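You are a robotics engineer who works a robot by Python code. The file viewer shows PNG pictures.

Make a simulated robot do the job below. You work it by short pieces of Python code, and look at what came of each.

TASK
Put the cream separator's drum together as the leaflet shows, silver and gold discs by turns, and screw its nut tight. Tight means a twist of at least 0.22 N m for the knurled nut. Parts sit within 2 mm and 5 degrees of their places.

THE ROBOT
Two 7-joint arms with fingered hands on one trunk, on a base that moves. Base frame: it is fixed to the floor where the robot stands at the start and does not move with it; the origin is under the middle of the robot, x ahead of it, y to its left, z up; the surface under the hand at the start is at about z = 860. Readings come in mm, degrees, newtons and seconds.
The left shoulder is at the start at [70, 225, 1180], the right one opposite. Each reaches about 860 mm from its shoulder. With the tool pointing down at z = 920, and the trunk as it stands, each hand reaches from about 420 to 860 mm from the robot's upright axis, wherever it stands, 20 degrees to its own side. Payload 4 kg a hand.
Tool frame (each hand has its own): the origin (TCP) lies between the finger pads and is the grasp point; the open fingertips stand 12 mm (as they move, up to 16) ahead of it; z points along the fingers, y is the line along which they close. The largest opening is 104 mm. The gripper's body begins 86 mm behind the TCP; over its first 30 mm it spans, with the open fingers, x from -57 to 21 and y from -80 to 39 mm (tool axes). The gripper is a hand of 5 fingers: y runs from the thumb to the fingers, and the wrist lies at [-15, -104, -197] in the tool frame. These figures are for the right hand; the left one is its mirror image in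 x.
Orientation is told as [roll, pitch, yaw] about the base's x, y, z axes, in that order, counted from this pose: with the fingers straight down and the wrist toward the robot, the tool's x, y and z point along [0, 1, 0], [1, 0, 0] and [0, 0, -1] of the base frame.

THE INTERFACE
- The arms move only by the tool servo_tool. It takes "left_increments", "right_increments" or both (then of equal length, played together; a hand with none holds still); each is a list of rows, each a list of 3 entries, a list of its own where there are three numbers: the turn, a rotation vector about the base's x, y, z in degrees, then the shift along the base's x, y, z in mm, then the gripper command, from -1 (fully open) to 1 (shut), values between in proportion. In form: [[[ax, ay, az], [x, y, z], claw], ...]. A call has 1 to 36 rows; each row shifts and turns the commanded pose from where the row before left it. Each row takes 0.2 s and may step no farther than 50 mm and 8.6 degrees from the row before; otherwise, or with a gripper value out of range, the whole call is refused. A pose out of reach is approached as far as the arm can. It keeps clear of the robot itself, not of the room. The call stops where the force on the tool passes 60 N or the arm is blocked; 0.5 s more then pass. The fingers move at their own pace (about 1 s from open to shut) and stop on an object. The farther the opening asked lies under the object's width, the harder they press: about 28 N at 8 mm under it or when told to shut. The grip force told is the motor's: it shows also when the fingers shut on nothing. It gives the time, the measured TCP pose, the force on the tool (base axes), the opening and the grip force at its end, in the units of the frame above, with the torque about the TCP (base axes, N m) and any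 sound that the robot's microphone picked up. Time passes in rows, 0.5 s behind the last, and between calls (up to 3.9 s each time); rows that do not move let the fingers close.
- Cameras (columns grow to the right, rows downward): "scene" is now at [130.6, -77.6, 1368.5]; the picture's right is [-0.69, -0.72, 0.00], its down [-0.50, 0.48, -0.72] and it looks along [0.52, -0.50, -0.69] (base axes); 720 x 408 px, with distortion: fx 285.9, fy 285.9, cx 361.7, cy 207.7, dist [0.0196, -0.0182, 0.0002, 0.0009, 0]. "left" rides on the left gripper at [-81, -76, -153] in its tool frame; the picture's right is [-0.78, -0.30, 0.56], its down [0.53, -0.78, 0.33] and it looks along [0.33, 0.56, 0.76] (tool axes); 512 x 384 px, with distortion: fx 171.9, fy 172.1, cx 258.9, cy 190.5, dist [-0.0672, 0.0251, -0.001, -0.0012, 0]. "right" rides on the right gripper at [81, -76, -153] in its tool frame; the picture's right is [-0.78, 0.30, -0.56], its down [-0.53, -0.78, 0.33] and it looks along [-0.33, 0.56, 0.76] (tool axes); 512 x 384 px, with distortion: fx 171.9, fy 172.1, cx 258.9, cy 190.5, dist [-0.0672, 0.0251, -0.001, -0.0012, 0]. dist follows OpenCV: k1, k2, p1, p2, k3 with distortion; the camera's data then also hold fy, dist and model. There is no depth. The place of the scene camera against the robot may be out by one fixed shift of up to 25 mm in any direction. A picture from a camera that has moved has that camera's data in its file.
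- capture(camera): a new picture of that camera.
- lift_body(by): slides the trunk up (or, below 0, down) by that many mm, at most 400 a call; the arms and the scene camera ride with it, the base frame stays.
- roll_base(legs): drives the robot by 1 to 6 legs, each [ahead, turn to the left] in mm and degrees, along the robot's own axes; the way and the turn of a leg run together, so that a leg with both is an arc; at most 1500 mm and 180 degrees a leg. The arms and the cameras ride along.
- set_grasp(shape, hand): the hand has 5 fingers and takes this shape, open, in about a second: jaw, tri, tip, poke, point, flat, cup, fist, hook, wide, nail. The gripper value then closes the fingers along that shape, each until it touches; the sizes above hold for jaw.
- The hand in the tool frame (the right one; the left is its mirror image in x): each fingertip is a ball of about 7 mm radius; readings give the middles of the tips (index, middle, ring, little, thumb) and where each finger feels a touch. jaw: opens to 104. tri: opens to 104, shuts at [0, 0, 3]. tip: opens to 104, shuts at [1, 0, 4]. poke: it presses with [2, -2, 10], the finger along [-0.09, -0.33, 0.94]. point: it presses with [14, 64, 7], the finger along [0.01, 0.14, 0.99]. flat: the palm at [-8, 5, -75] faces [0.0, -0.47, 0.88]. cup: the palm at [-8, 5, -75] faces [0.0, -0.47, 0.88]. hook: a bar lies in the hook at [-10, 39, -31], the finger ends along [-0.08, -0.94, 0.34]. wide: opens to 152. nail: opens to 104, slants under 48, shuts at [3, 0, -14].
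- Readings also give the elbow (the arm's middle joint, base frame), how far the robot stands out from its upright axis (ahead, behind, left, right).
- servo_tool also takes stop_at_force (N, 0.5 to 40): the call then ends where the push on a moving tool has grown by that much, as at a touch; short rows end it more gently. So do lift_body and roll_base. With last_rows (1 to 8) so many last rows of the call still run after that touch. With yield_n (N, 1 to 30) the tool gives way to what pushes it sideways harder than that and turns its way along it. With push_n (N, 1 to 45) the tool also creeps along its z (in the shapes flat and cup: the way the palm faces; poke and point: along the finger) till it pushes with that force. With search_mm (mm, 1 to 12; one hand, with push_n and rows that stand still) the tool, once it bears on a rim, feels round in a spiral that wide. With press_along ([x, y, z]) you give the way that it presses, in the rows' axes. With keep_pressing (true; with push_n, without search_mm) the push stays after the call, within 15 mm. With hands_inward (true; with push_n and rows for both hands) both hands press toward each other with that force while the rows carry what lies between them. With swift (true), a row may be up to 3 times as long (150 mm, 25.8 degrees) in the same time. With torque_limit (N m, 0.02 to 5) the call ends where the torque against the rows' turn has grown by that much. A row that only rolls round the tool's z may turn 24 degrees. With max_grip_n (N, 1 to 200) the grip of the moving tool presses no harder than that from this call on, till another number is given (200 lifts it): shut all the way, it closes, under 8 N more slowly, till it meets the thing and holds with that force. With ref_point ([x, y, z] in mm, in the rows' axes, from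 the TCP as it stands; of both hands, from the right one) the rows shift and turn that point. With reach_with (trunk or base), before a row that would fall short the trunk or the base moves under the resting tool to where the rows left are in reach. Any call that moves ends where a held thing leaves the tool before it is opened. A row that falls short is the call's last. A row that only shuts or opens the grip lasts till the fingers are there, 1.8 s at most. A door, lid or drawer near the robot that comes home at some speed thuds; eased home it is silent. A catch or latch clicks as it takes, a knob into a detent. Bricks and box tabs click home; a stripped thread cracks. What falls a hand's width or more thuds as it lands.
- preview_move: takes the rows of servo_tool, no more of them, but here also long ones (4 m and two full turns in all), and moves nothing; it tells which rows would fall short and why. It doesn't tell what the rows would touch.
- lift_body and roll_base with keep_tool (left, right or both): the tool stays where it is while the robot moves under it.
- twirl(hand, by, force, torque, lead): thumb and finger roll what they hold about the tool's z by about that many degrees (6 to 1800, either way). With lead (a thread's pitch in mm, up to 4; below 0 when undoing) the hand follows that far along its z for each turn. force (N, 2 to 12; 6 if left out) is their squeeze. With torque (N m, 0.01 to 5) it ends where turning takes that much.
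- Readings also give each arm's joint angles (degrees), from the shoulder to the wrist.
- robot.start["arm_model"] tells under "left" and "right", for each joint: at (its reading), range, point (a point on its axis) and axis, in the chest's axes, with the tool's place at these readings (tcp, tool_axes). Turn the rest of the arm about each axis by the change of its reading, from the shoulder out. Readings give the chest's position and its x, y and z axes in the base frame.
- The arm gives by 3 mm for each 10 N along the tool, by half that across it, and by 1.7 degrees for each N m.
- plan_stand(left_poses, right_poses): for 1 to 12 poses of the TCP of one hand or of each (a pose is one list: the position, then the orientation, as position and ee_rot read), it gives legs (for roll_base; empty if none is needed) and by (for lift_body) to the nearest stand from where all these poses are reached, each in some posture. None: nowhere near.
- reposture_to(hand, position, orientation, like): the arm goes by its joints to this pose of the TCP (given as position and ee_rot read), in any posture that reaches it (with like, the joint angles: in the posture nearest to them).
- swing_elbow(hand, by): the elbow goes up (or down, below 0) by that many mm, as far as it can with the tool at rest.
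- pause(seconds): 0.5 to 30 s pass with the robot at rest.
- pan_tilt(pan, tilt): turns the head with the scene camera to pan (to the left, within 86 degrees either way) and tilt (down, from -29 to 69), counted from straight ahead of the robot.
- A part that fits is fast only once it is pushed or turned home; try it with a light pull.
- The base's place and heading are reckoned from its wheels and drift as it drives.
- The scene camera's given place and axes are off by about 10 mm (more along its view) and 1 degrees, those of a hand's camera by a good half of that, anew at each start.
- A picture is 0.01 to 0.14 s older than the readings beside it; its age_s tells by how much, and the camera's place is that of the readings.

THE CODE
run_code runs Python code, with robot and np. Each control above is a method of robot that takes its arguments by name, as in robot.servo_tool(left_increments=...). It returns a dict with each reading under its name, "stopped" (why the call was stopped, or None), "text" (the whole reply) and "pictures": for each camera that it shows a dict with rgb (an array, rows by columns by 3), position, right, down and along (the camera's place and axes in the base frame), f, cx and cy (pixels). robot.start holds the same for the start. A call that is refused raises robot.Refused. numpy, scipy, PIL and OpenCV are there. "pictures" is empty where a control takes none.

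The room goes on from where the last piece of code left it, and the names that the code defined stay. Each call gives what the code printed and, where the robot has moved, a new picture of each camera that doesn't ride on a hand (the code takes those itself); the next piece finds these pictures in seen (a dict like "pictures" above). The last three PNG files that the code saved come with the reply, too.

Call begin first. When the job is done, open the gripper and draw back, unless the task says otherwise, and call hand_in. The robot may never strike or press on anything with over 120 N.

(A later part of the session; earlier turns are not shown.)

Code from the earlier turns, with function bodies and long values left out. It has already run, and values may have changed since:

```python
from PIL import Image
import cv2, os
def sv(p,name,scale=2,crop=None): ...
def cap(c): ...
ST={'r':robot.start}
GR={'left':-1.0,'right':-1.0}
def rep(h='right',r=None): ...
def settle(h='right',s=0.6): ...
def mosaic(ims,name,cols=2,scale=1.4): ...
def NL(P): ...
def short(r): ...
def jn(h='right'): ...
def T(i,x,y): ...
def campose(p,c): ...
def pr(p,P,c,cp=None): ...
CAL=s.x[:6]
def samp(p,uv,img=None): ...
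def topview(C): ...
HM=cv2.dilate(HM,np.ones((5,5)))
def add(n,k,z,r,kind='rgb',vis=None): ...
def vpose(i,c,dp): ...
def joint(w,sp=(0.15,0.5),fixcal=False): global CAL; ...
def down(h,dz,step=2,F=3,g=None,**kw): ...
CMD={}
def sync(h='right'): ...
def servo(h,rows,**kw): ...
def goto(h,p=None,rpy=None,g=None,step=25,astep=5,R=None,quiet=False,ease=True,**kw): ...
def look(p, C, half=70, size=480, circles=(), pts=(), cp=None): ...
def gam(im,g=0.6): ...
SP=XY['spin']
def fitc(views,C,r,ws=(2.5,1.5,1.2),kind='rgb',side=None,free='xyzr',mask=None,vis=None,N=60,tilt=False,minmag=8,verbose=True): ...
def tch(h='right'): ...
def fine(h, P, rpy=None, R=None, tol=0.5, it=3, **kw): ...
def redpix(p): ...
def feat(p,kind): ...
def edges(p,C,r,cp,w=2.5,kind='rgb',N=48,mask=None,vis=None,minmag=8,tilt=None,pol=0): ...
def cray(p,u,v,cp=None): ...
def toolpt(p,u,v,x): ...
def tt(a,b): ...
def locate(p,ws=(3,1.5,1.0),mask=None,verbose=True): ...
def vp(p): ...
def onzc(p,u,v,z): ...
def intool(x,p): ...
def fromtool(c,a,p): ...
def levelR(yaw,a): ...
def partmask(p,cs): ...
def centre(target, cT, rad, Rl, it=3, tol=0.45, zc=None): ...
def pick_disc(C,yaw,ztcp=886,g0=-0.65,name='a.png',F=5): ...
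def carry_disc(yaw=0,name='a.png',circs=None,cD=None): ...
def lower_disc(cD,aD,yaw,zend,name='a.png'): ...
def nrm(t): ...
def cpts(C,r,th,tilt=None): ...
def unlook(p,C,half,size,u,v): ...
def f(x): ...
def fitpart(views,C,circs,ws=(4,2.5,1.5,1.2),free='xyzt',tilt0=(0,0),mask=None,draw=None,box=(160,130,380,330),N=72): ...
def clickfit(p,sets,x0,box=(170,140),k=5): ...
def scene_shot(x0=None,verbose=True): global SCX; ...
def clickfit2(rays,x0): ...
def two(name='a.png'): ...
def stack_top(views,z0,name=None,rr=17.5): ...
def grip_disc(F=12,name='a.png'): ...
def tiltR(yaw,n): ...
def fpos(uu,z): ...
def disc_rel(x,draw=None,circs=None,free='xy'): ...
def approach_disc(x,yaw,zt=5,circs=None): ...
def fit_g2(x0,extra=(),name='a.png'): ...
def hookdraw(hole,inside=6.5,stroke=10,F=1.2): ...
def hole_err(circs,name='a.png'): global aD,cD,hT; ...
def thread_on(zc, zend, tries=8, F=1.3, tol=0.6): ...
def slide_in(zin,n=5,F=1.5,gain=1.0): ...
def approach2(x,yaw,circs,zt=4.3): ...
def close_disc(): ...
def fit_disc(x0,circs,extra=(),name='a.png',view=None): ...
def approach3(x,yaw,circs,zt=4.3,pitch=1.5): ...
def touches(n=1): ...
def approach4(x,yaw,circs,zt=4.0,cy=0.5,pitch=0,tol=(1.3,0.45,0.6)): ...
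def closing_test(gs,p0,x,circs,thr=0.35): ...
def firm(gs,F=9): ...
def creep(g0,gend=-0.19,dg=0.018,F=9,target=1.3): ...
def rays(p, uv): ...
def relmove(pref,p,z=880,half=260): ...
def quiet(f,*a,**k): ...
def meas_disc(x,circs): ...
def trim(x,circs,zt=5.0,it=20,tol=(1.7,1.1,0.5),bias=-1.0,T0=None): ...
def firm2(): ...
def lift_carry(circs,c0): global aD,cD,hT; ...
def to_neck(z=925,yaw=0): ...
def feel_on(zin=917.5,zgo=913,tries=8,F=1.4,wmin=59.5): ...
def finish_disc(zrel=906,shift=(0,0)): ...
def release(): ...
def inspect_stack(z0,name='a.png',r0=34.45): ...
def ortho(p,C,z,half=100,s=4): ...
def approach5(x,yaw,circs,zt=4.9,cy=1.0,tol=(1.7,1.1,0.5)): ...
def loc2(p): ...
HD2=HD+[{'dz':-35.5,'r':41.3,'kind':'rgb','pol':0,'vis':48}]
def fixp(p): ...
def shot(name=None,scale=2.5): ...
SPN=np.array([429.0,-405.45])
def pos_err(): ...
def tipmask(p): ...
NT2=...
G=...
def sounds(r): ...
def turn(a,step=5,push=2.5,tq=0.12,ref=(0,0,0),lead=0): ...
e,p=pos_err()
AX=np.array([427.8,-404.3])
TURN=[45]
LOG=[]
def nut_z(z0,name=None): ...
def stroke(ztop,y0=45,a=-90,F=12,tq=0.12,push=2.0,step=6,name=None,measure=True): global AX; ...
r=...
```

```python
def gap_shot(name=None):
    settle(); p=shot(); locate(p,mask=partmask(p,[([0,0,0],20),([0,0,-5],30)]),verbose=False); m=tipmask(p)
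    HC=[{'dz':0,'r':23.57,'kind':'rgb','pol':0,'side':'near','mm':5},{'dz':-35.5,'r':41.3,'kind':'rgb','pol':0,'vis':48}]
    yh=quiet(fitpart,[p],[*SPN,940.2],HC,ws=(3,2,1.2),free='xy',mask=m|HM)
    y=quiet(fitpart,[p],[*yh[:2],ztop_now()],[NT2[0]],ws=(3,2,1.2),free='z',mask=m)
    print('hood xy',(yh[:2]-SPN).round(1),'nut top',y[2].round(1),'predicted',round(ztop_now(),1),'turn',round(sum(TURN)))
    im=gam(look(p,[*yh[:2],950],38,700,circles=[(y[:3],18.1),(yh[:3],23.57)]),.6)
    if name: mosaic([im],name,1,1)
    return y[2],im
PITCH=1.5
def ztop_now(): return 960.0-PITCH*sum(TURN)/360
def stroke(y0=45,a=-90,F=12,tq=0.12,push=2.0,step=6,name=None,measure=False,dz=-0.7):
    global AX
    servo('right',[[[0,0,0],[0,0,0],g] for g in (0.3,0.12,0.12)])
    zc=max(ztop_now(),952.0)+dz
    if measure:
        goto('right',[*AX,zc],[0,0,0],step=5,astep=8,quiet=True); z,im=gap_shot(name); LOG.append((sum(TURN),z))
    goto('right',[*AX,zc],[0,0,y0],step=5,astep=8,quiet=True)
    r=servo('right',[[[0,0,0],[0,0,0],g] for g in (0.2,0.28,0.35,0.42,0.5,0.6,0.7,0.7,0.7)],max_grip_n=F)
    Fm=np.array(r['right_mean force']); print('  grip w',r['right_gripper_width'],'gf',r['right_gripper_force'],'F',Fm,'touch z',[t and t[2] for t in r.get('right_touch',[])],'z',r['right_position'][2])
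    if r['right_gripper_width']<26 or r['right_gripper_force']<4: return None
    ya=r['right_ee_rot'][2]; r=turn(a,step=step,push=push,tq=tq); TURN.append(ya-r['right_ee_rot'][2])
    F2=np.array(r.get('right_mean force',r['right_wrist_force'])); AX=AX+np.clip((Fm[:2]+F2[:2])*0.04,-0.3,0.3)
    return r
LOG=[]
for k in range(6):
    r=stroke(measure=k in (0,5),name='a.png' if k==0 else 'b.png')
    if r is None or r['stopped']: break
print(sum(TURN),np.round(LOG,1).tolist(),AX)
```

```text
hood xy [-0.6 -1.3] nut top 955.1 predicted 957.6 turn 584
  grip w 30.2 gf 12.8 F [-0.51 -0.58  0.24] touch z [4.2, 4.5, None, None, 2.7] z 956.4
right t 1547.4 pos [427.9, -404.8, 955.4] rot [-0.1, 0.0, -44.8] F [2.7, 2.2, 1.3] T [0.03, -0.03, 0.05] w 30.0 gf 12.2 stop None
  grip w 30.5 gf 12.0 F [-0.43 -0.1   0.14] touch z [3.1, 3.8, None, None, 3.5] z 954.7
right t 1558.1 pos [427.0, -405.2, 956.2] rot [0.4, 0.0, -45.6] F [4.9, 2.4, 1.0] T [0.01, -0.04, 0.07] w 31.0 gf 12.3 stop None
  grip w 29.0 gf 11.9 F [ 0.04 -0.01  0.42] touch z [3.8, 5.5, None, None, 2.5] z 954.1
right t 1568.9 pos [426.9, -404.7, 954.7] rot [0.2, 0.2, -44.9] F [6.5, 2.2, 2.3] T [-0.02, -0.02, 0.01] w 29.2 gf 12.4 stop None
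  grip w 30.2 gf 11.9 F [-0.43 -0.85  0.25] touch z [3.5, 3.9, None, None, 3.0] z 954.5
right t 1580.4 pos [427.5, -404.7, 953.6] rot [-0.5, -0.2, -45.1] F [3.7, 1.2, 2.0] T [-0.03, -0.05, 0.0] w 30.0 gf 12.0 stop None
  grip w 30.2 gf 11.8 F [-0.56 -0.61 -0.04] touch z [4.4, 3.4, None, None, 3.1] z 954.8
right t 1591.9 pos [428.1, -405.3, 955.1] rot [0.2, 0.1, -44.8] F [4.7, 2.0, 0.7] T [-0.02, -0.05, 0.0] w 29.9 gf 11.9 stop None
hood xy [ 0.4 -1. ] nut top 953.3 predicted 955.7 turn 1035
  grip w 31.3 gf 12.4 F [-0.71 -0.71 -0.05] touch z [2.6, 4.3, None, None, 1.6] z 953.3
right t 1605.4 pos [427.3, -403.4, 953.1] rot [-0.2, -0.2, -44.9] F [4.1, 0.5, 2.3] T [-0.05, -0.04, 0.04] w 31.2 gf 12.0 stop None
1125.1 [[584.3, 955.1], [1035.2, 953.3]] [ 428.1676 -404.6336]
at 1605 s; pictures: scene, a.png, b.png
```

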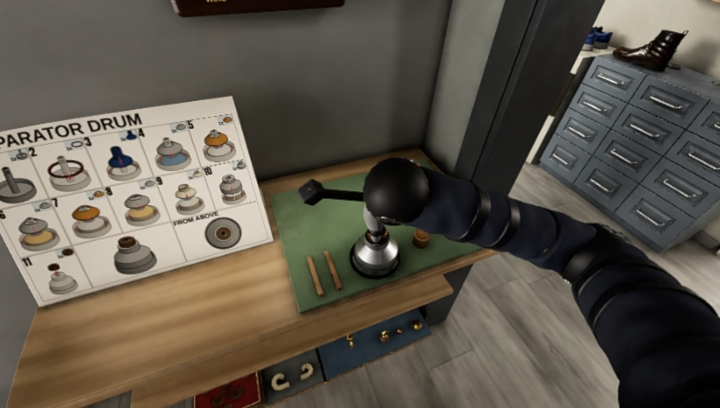

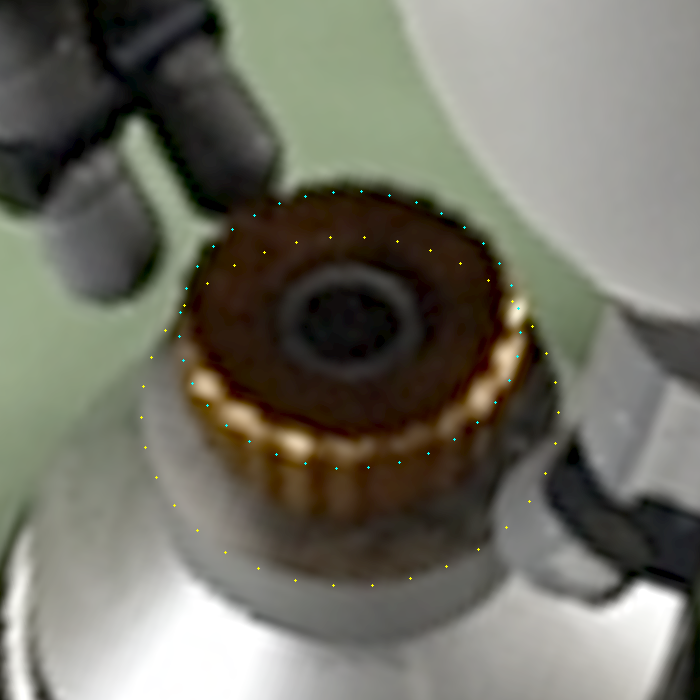

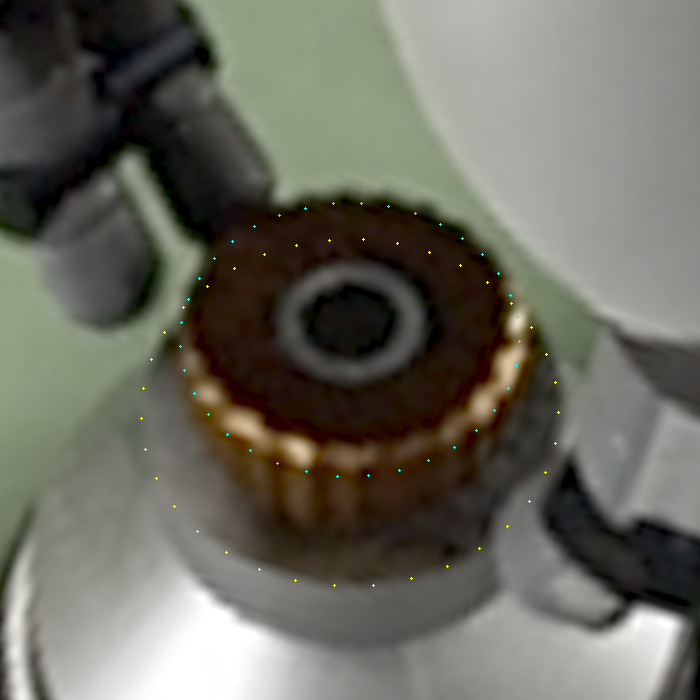

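```python
SH=np.array([1.2,0.55])
def turn(a,step=5,push=2.5,tq=0.12,ref=(0,0,0),lead=0):
    n=int(np.ceil(abs(a)/step)); kw={}
    if push: kw['push_n']=push
    if tq: kw['torque_limit']=tq
    s=SH*abs(a)/90/n
    r=servo('right',[[[0,0,a/n],[s[0],s[1],lead*a/n/360],GR['right']]]*n+[[[0,0,0],[0,0,0],GR['right']]]*2,**kw); rep(); sounds(r); return r
for k in range(7):
    r=stroke(measure=k in (6,),name='b.png',push=1.5,step=5,dz=-0.3)
    if r is None or r['stopped']: break
    if any(t and t[2]>6.5 for t in r.get('right_touch',[])): print('low touch',r['right_touch'])
print(sum(TURN),np.round(LOG,1).tolist(),AX); tch()
```

```text
grip w 32.1 gf 12.3 F [-1.25 -1.59 -0.02] touch z [2.9, 3.2, None, None, 3.5] z 953.9
right t 1617.4 pos [429.0, -404.4, 953.2] rot [0.3, 0.5, -44.8] F [-3.1, 0.8, 1.1] T [-0.04, -0.02, 0.02] w 31.8 gf 11.7 stop None
  grip w 29.7 gf 12.5 F [-1.77 -1.81  0.06] touch z [2.7, 4.3, None, None, 3.4] z 955.2
right t 1628.5 pos [429.6, -403.2, 955.3] rot [0.0, -0.2, -45.1] F [-3.5, -0.1, 1.7] T [-0.02, 0.03, 0.02] w 28.8 gf 12.4 stop None
  grip w 32.6 gf 11.5 F [-0.97 -1.26  0.22] touch z [3.2, 10.8, None, None, 3.2] z 953.1
right t 1643.1 pos [429.8, -405.0, 951.5] rot [-0.1, 0.1, -45.0] F [-1.8, 0.3, 3.0] T [0.0, 0.03, 0.07] w 32.0 gf 11.9 stop None
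low touch [[5.2, 21.2, 10.7], [-3.9, 21.7, 11.1], None, None, [-3.5, -21.3, 8.2]]
  grip w 30.9 gf 11.9 F [-0.64 -0.53  0.31] touch z [3.7, 2.6, None, None, 3.7] z 954.6
right t 1653.6 pos [430.7, -404.4, 953.7] rot [0.0, 0.0, -45.0] F [-0.3, 1.7, 2.1] T [-0.04, -0.05, 0.08] w 26.6 gf 11.7 stop None
low touch [[7.3, 17.5, 4.5], [-7.4, 17.8, 9.9], None, None, [0.7, -17.4, 2.7]]
  grip w 32.5 gf 11.8 F [0.31 0.37 0.11] touch z [9.1, 10.7, None, None, 2.3] z 952.8
right t 1661.7 pos [426.9, -404.2, 952.5] rot [0.1, -0.5, 36.1] F [0.6, 0.6, -0.1] T [0.04, -0.04, 0.11] w 31.9 gf 12.2 stop stopped in row 3 (right hand): the torque grew by the amount asked; the commanded pose is now the measured one
1492.4 [[584.3, 955.1], [1035.2, 953.3]] [ 427.7048 -404.8164]
   tips [[8.7, 21.7, 4.1], [-7.8, 25.8, 3.6], [-24.9, -3.9, -66.5], [-37.4, -6.3, -69.8], [-0.8, -20.4, 2.2]] ['right_touch: [[4.7, 20.5, 9.1], [-6.0, 23.6, 11.3], -, -, [-1.0, -15.8, 2.1]]']
at 1662 s; pictures: scene
```

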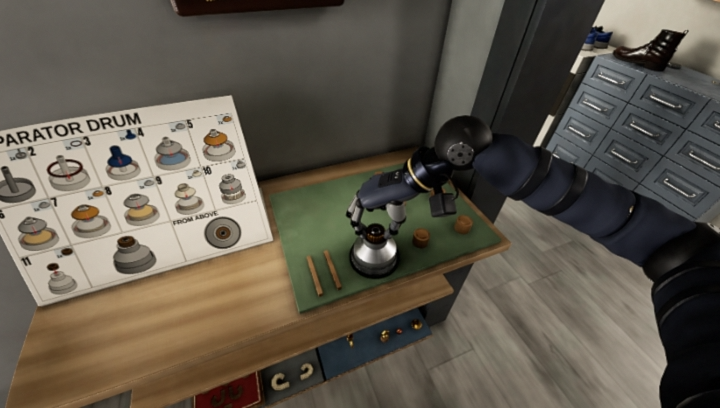

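```python
ZG=[955.0]
def regrip(y0=45,F=14,tries=6):
    for k in range(tries):
        servo('right',[[[0,0,0],[0,0,0],g] for g in (0.3,0.12,0.12)])
        if k: servo('right',[[[0,0,0],[0,0,1.5],0.12]])
        goto('right',[*AX,ZG[0]],[0,0,y0],step=3,astep=8,quiet=True)
        r=servo('right',[[[0,0,0],[0,0,0],g] for g in (0.2,0.28,0.35,0.42,0.5,0.6,0.75,0.9,0.9,0.9,0.9)],max_grip_n=F)
        T=r.get('right_touch') or [None]*5; tz=[T[i] and T[i][2] for i in (0,1,4)]; Fm=np.array(r.get('right_mean force',r['right_wrist_force']))
        print('  grip w',r['right_gripper_width'],'gf',r['right_gripper_force'],'F',Fm,'touch z',tz,'z',r['right_position'][2])
        if any(t is None for t in tz) or r['right_gripper_width']<26: ZG[0]-=0.3; continue
        if max(tz)>6.8:
            ZG[0]+=0.3 if Fm[2]<2 and r['right_position'][2]<954.6 else -0.3; continue
        return r
    return None
def stroke2(y0=45,a=-90,F=14,tq=0.12,step=5):
    global AX
    r=regrip(y0,F)
    if r is None: return None
    Fm=np.array(r['right_mean force']); ya=r['right_ee_rot'][2]
    r=turn(a,step=step,push=None,tq=tq,lead=1.0); TURN.append(ya-r['right_ee_rot'][2]); print('   ',r.get('right_touch'))
    F2=np.array(r.get('right_mean force',r['right_wrist_force'])); AX=AX+np.clip((Fm[:2]+F2[:2])*0.04,-0.3,0.3)
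    return r
SH=np.array([0.7,0.55])
servo('right',[[[0,0,0],[0,0,0],g] for g in (0.3,0.12,0.12)]); goto('right',[*AX,957],[0,0,0],step=3,astep=8,quiet=True); gap_shot('a.png')
for k in range(5):
    r=stroke2()
    if r is None or r['stopped']: break
print(sum(TURN),AX,ZG)
```

```text
hood xy [ 2.  -0.2] nut top 951.5 predicted 953.8 turn 1492
  grip w 30.7 gf 13.9 F [-0.79 -0.27 -0.07] touch z [2.8, 2.7, 1.9] z 956.0
right t 1674.3 pos [428.5, -403.2, 955.2] rot [0.3, -0.2, 9.6] F [0.9, 1.5, 0.2] T [-0.02, -0.01, 0.06] w 30.6 gf 14.1 stop stopped in row 8 (right hand): the torque grew by the amount asked; the commanded pose is now the measured one
    [[7.1, 16.1, 2.7], [-8.8, 18.4, 3.7], None, None, [0.2, -16.4, 1.8]]
1527.8 [ 427.7092 -404.7672] [955.0]
at 1674 s; pictures: scene, a.png
```

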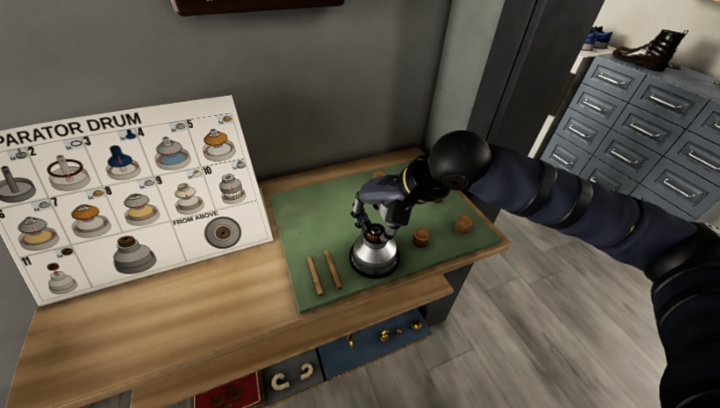

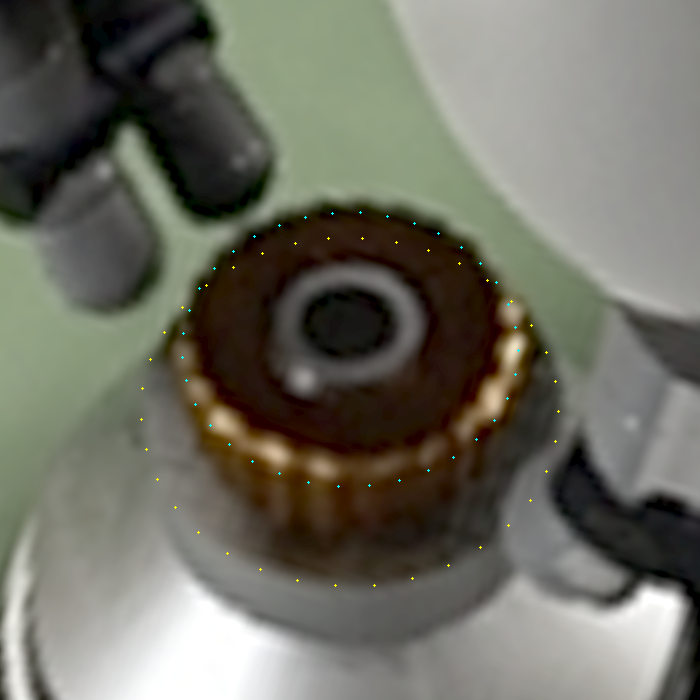

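```python
def tq(n=5):
    T=[ST['r']['right_torque'][2]]
    for i in range(n-1): T.append(settle(s=0.5)['right_torque'][2])
    return float(np.mean(T))
def inch(steps,a=-8,lim=0.25,step=2.7):
    for k in range(steps):
        ya=ST['r']['right_ee_rot'][2]
        if ya+a<-52: break
        n=max(1,int(round(abs(a)/step)))
        r=servo('right',[[[0,0,a/n],[0,0,0],GR['right']]]*n,torque_limit=0.3); sounds(r); TURN.append(ya-r['right_ee_rot'][2])
        t0=r['right_torque'][2]; t=tq(4); r=ST['r']
        print('yaw',r['right_ee_rot'][2],'Tz',t0,round(t,3),'F',r['right_mean force'],'w',r['right_gripper_width'],'touch z',[t_ and t_[2] for t_ in r.get('right_touch',[])],r['stopped'])
        if t>lim: break
    return t
print(tq()); t=inch(8,lim=0.15)
```

```text
0.062
yaw 2.0 Tz 0.15 0.163 F [1.48, 1.84, -0.17] w 30.5 touch z [3.3, 4.1, None, None, 2.6] None
at 1679 s; pictures: scene
```

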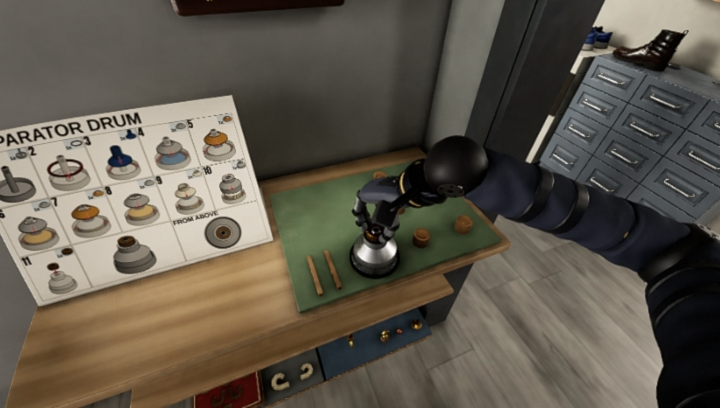

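```python
pA=shot(); sA=cap('scene')
r=servo('right',[[[0,0,0],[0,0,0],GR['right']]]*4,max_grip_n=22); rep(); tch(); print(tq())
t=inch(10,a=-3,lim=0.285,step=1.5)
pB=shot(); sB=cap('scene')
mosaic([cv2.resize(gam(q['rgb'][165:295,190:320],.6),None,fx=5.4,fy=5.4,interpolation=cv2.INTER_CUBIC) for q in (pA,pB)],'a.png',2,1)
```

```text
right t 1679.7 pos [428.3, -403.5, 955.2] rot [0.3, -0.3, 1.9] F [2.0, 2.2, 0.1] T [-0.03, -0.04, 0.1] w 27.7 gf 21.7 stop None
   tips [[8.9, 19.2, 3.1], [-8.9, 22.6, 2.9], [-25.1, -4.1, -65.4], [-36.8, -6.0, -70.2], [-0.1, -19.8, 2.5]] ['right_mean force: [0.77, 1.45, -0.08]', 'right_touch: [[7.2, 15.6, 4.8], [-8.1, 19.1, 3.0], -, -, [0.9, -14.5, 2.0]]']
0.09999999999999999
yaw -1.2 Tz 0.17 0.172 F [1.97, 1.93, 1.6] w 27.5 touch z [4.2, 3.1, None, None, 2.7] None
yaw -4.1 Tz 0.22 0.19 F [2.15, 1.42, 0.27] w 27.2 touch z [4.0, 3.9, None, None, 2.1] None
yaw -7.0 Tz 0.22 0.195 F [0.5, -0.24, 0.57] w 26.8 touch z [4.0, 4.7, None, None, 2.4] None
yaw -10.0 Tz 0.19 0.195 F [0.26, -0.12, 0.47] w 26.8 touch z [3.9, 4.3, None, None, 2.4] None
yaw -13.1 Tz 0.18 0.185 F [0.94, 0.38, 0.01] w 26.8 touch z [4.2, 3.3, None, None, 2.4] None
yaw -16.0 Tz 0.24 0.225 F [0.12, -0.04, 0.1] w 26.7 touch z [4.3, 3.4, None, None, 2.2] None
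yaw -19.1 Tz 0.26 0.245 F [1.82, 2.08, 0.04] w 26.7 touch z [4.1, 3.1, None, None, 1.8] None
yaw -21.8 Tz 0.27 0.247 F [2.51, 1.96, 0.28] w 26.7 touch z [4.0, 2.6, None, None, 2.5] None
yaw -25.0 Tz 0.25 0.265 F [2.62, 2.43, -0.5] w 26.9 touch z [3.6, 3.6, None, None, 2.0] None
yaw -28.1 Tz 0.18 0.178 F [0.58, 0.66, 0.05] w 26.8 touch z [3.3, 3.4, None, None, 3.0] None
at 1703 s; pictures: scene, a.png
```

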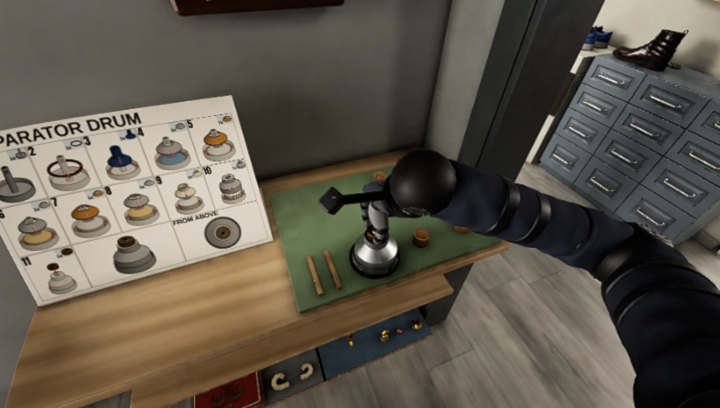

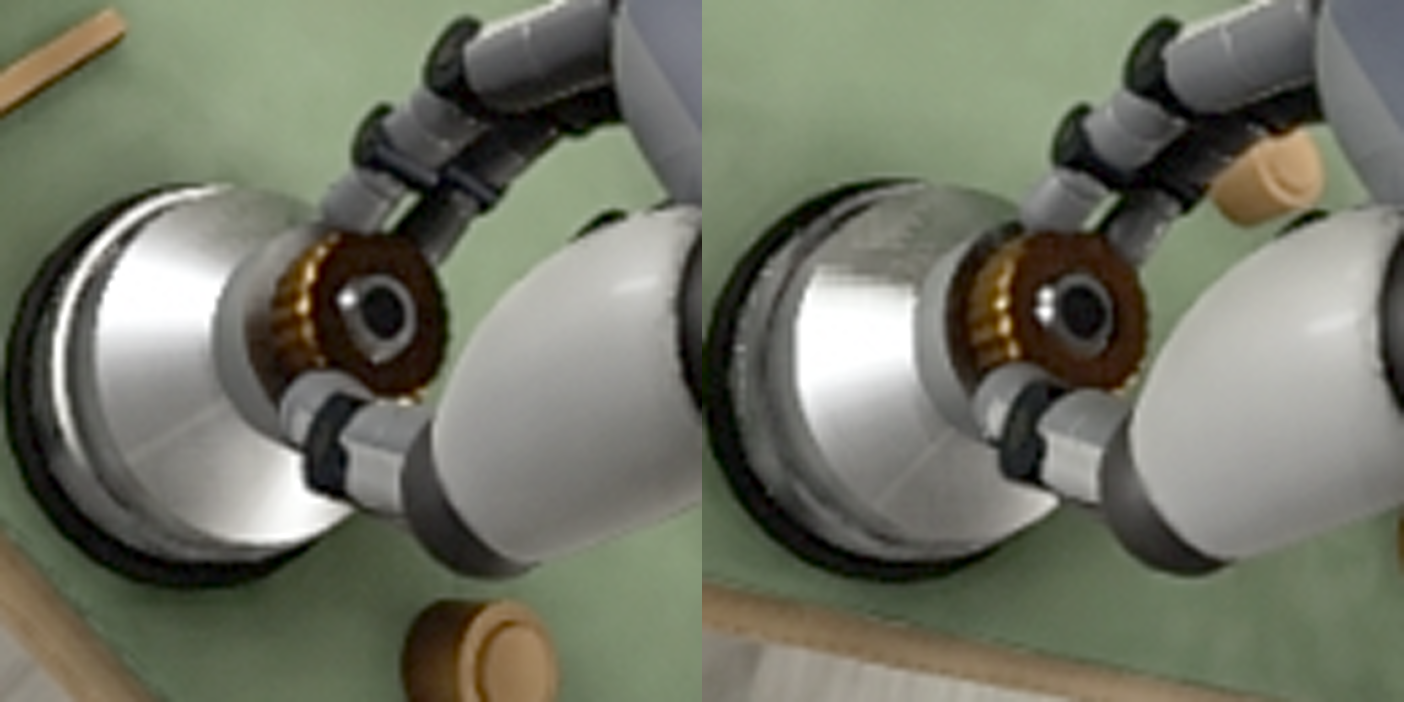

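```python
print([k for k in ST['r'].keys()])
def knurl(p):
    # unwrap the nut's side in the tool frame
    cp=campose(p,CAL); th=np.radians(np.arange(-75,35,0.5)); zs=np.arange(0,12,0.15)
    W=np.array([[[-2.0+18*np.cos(t),2.3+18*np.sin(t),z+1.0] for t in th] for z in zs]).reshape(-1,3)
    im=samp(p,pr(p,p['tcp']+W@p['Rt'].T,None,cp).reshape(len(zs),len(th),2)); return gam(im,.55)
ims=[knurl(pA),knurl(pB)]; PP=[pB]
for k in range(4):
    t=inch(1,a=-4,lim=0.33,step=2); q=shot(); PP.append(q); ims.append(knurl(q))
    if t>0.33: break
mosaic(ims,'a.png',1,2.6)
```

```text
['stopped', 'text', 't', 'left_position', 'left_ee_rot', 'left_wrist_force', 'left_mean force', 'left_torque', 'left_gripper_width', 'left_gripper_force', 'left_shape', 'left_fingertips', 'left_joint angles', 'left_elbow', 'right_position', 'right_ee_rot', 'right_wrist_force', 'right_mean force', 'right_torque', 'right_gripper_width', 'right_gripper_force', 'right_shape', 'right_fingertips', 'right_touch', 'right_joint angles', 'right_elbow', 'trunk travel left (down, up)', 'robot x, y, heading', 'stands out', 'chest position', 'chest axes', 'head pan, tilt', 'pictures']
yaw -32.1 Tz 0.26 0.215 F [2.36, -0.08, 0.44] w 26.5 touch z [4.4, 2.6, None, None, 2.3] None
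yaw -36.1 Tz 0.27 0.295 F [4.55, 1.13, 0.56] w 26.3 touch z [4.5, 3.8, None, None, 2.3] None
yaw -40.0 Tz 0.32 0.32 F [3.49, -0.15, 0.58] w 26.4 touch z [3.7, 2.7, None, None, 2.2] None
yaw -43.7 Tz 0.34 0.34 F [3.64, -0.66, 0.53] w 26.3 touch z [4.4, 2.7, None, None, 2.3] None
at 1712 s; pictures: scene, a.png
```

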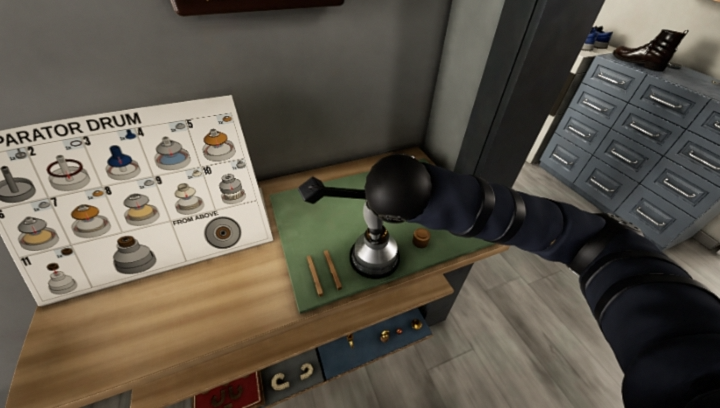

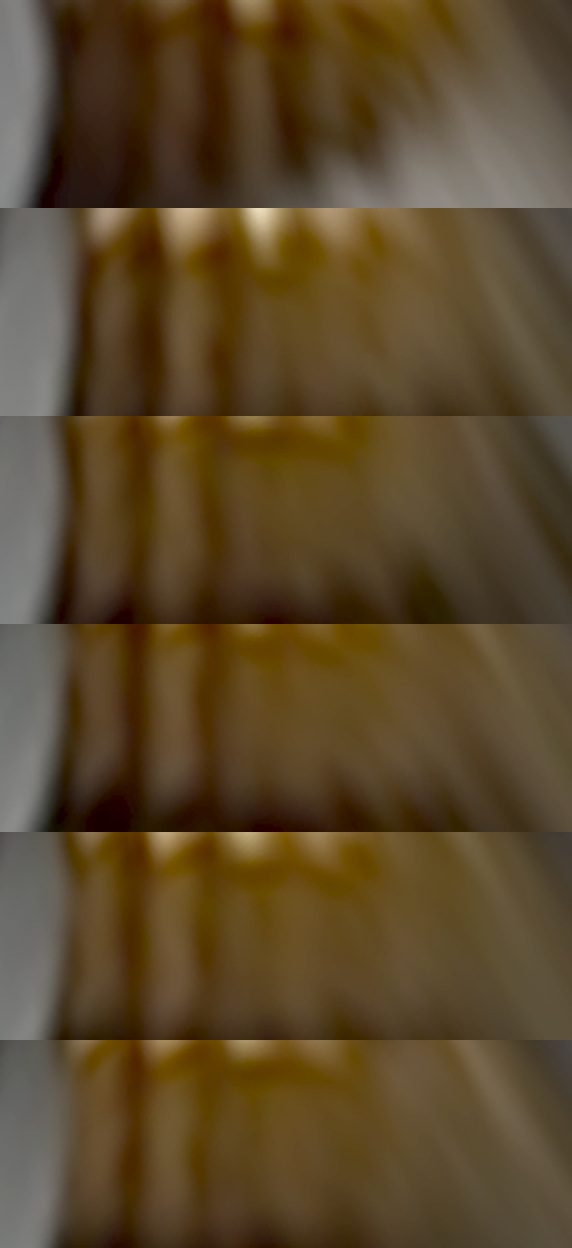

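```python
print(tq(6)); tch()
servo('right',[[[0,0,1.5],[0,0,0],GR['right']]]*2)
r=servo('right',[[[0,0,0],[0,0,0],g] for g in (0.5,0.3,0.1,-0.1,-0.3,-0.3)]); rep(); print([l for l in r['text'].split('\n') if not l.startswith(('left','right'))])
P=CMD['right'][0]; goto('right',[P[0],P[1],965],step=4,quiet=True); goto('right',[*AX,985],[0,0,0],step=8,astep=6,quiet=True)
settle(); pa=shot(); locate(pa)
goto('right',[SP[0]+45,SP[1]-60,1000],[0,0,0],step=15,quiet=True); settle(); pb=shot(); locate(pb); ps=scene_shot()
goto('right',[SP[0]+10,SP[1]-175,985],[0,0,0],step=15,quiet=True); settle(); pc=shot(); locate(pc)
yh=fitpart([ps,pa,pb,pc],[*SP,940.5],HD2[2:]+[{'dz':0,'r':23.57,'kind':'rgb','pol':0,'side':'near','mm':5}],ws=(2,1.5,1.2))
cs=[([*yh[:2],yh[2]],23.57),([*yh[:2],yh[2]+12],18.1),([*SP,891.5],46.25)]
mosaic([gam(look(q,[*SP,918],58,700,circles=cs),.7) for q in (ps,pa,pb,pc)],'a.png',2,1)
```

```text
0.2866666666666667
   tips [[8.8, 20.4, 3.9], [-9.2, 21.9, 2.9], [-25.1, -4.1, -65.4], [-36.8, -6.0, -70.2], [4.8, -19.6, 1.8]] ['right_mean force: [0.85, -0.37, 0.13]', 'right_touch: [[6.3, 15.3, 3.8], [-9.2, 18.2, 3.0], -, -, [4.4, -15.6, 2.9]]']
right t 1718.3 pos [428.8, -404.3, 954.5] rot [0.3, -0.4, -41.4] F [-0.8, 0.4, -0.5] T [0.02, -0.01, 0.01] w 66.1 gf 0.1 stop None
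['t: 1718.3', 'trunk travel left (down, up): [-671.0, 269.0]', 'robot x, y, heading: [54.2, -44.0, -21.2]', 'stands out: [545.0, 270.0, 608.0, 527.0]', 'chest position: [54.1, -46.9, 1176.0]', 'chest axes: [[0.9315, -0.3638, -0.0001], [0.3638, 0.9315, -0.0001], [0.0001, 0.0, 1.0]]', 'head pan, tilt: [-19.9, 45.0]']
locate [0.03 0.04 0.   0.42 0.63 0.94] n 74 med 0.26
locate [ 0.08  0.03 -0.11  0.15  0.97 -0.18] n 103 med 0.2
scene [-1.2 -0.   0.   0.6 -8.2 -5.9] 133 0.29
locate [-0.07 -0.13  0.08 -0.78  0.15 -0.27] n 76 med 0.28
part [ 427.3 -404.8  940.5] rel axis [-1.9  0.7] tilt [ 0.9 -0.4] n 266 med 0.23
at 1728 s; pictures: scene, a.png
```

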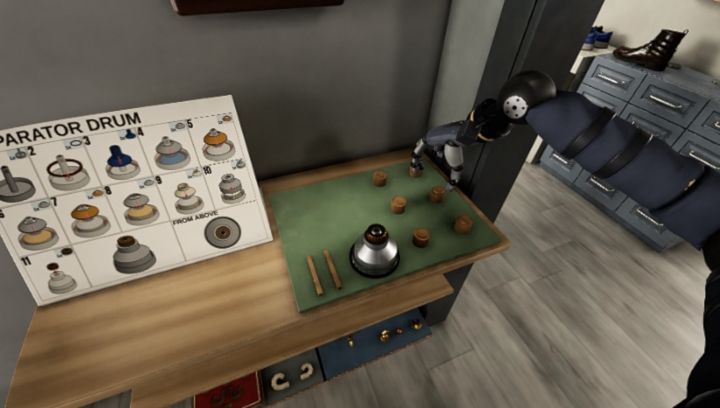

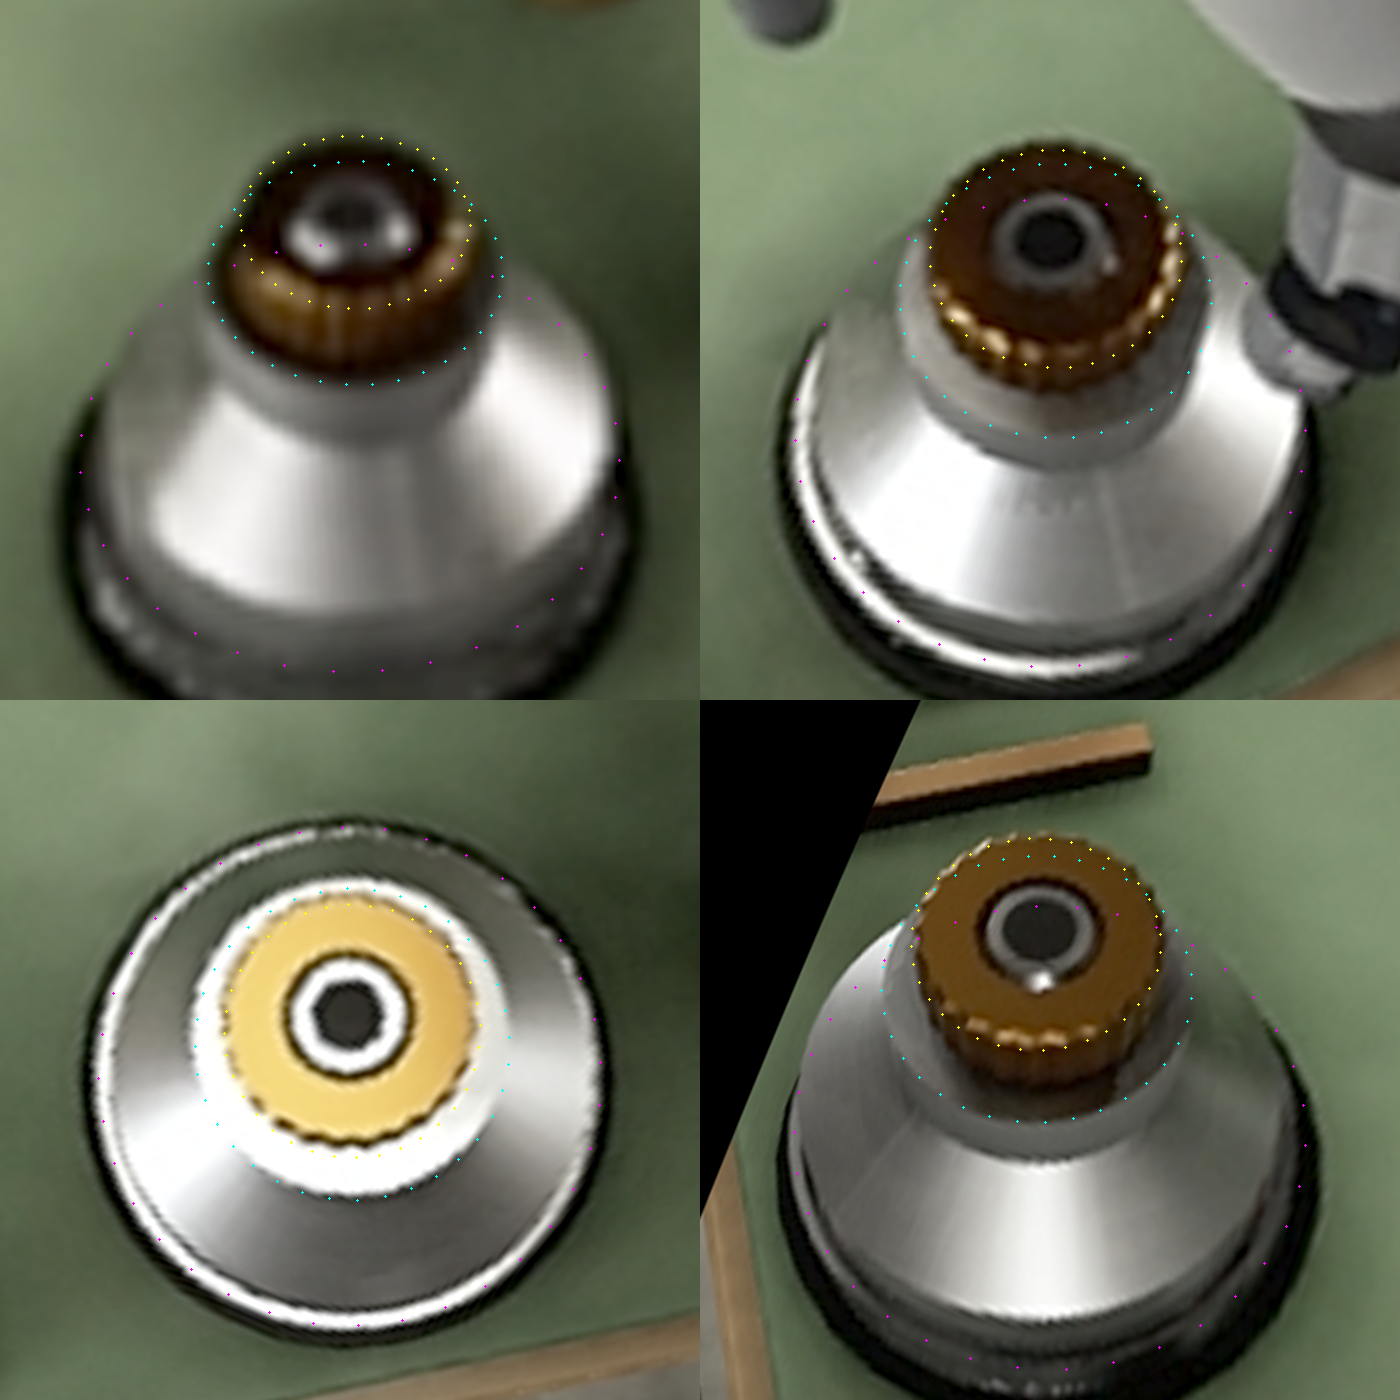

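```python
P=CMD['right'][0]
goto('right',[P[0]-5,P[1]+20,1060],[0,0,-10],g=-1,step=15,quiet=True)
goto('right',[420,-520,1130],[0,0,-20],g=-1,step=15); settle(s=3); rep(); rep('left'); jn()
ps=scene_shot(); p=shot()
sv(ps,'a.png',4,(230,130,530,330)); sv(p,'b.png',2.5)
mosaic([gam(look(ps,[*SP,912],65,600),.75),cv2.resize(ps['rgb'][225:285,105:165],(600,600),interpolation=cv2.INTER_CUBIC)],'c.png',2,1)
```

```text
right t 1733.3 pos [419.4, -520.3, 1129.9] rot [-0.1, 0.0, -20.0] F [-0.4, 0.0, -0.4] T [0.02, 0.0, -0.02] w 97.1 gf 0.0 stop None
right t 1736.3 pos [419.4, -520.4, 1129.8] rot [-0.1, 0.0, -20.0] F [-0.2, -0.5, 0.2] T [0.03, 0.01, 0.0] w 97.1 gf 0.0 stop None
left t 1736.3 pos [582.3, 68.0, 1151.0] rot [0.0, 0.1, -21.2] F [-1.0, 1.1, -0.3] T [-0.01, -0.01, -0.05] w 103.7 gf 0.0 stop None
   q [74.7, 62.1, -41.7, 113.9, 70.5, -97.6, 39.4] elbow [86.5, -611.0, 1149.8] chest [53.7, -48.9, 1178.5]
scene [-1.2  0.1 -0.2  4.7 -7.6 -6.6] 153 0.26
at 1737 s; pictures: scene, a.png, b.png, c.png
```

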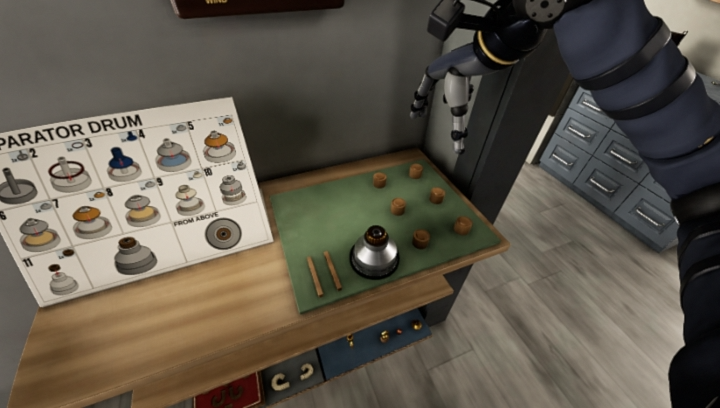

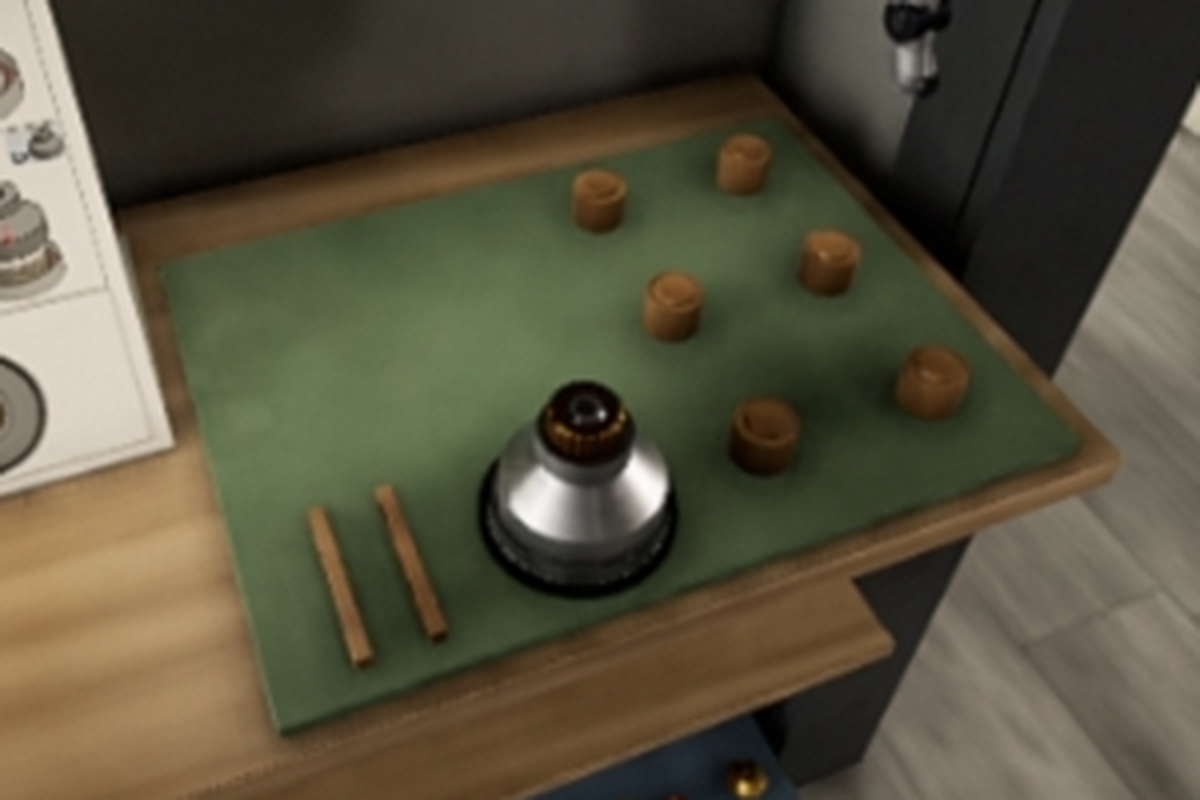

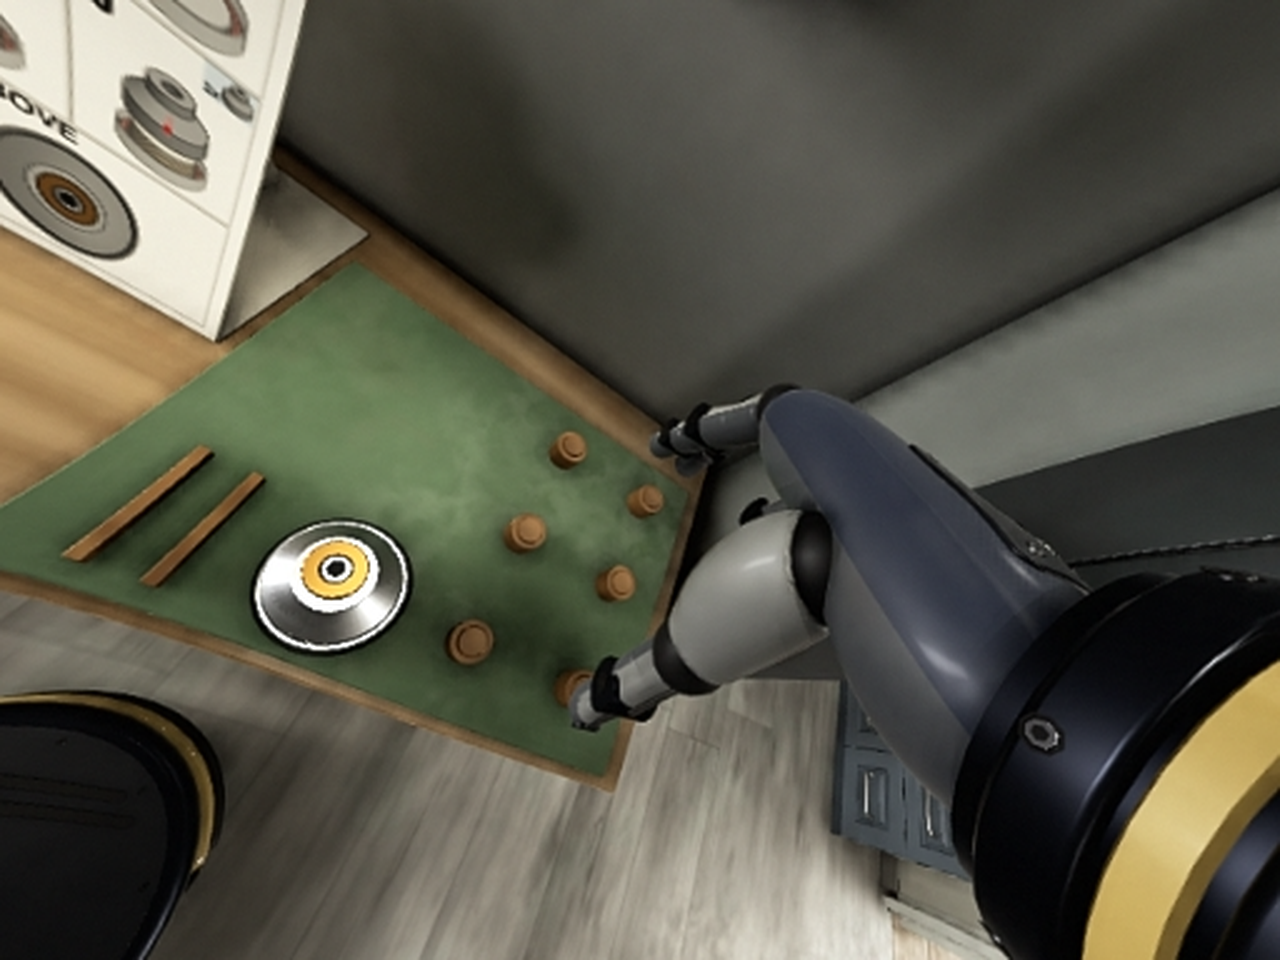

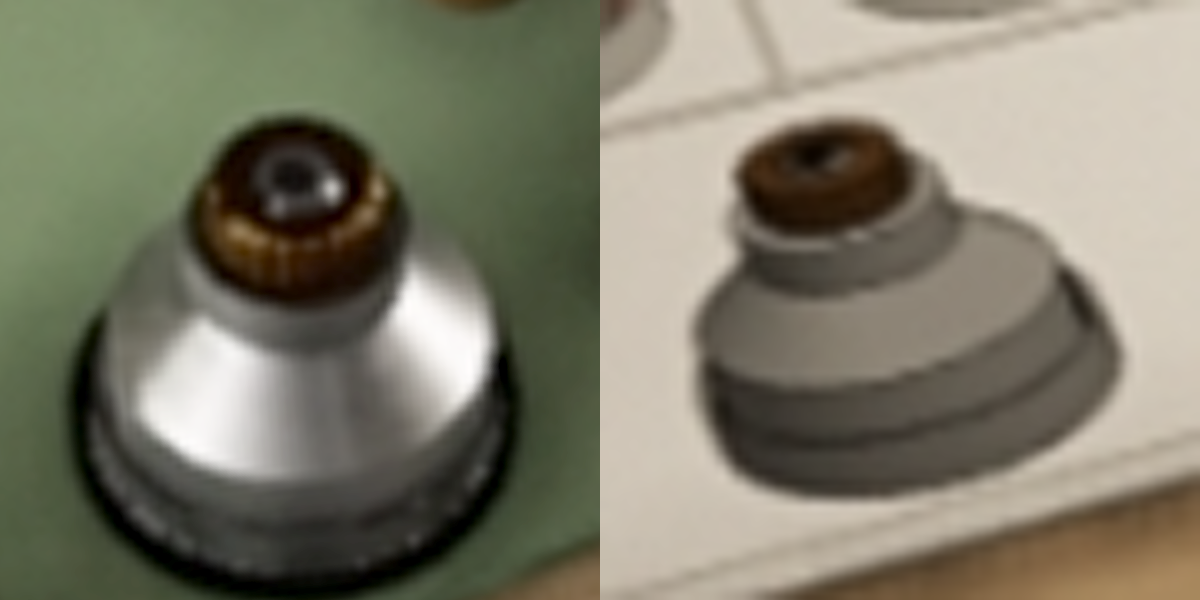

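Request:
hand_in()

```text
Handed in.
```

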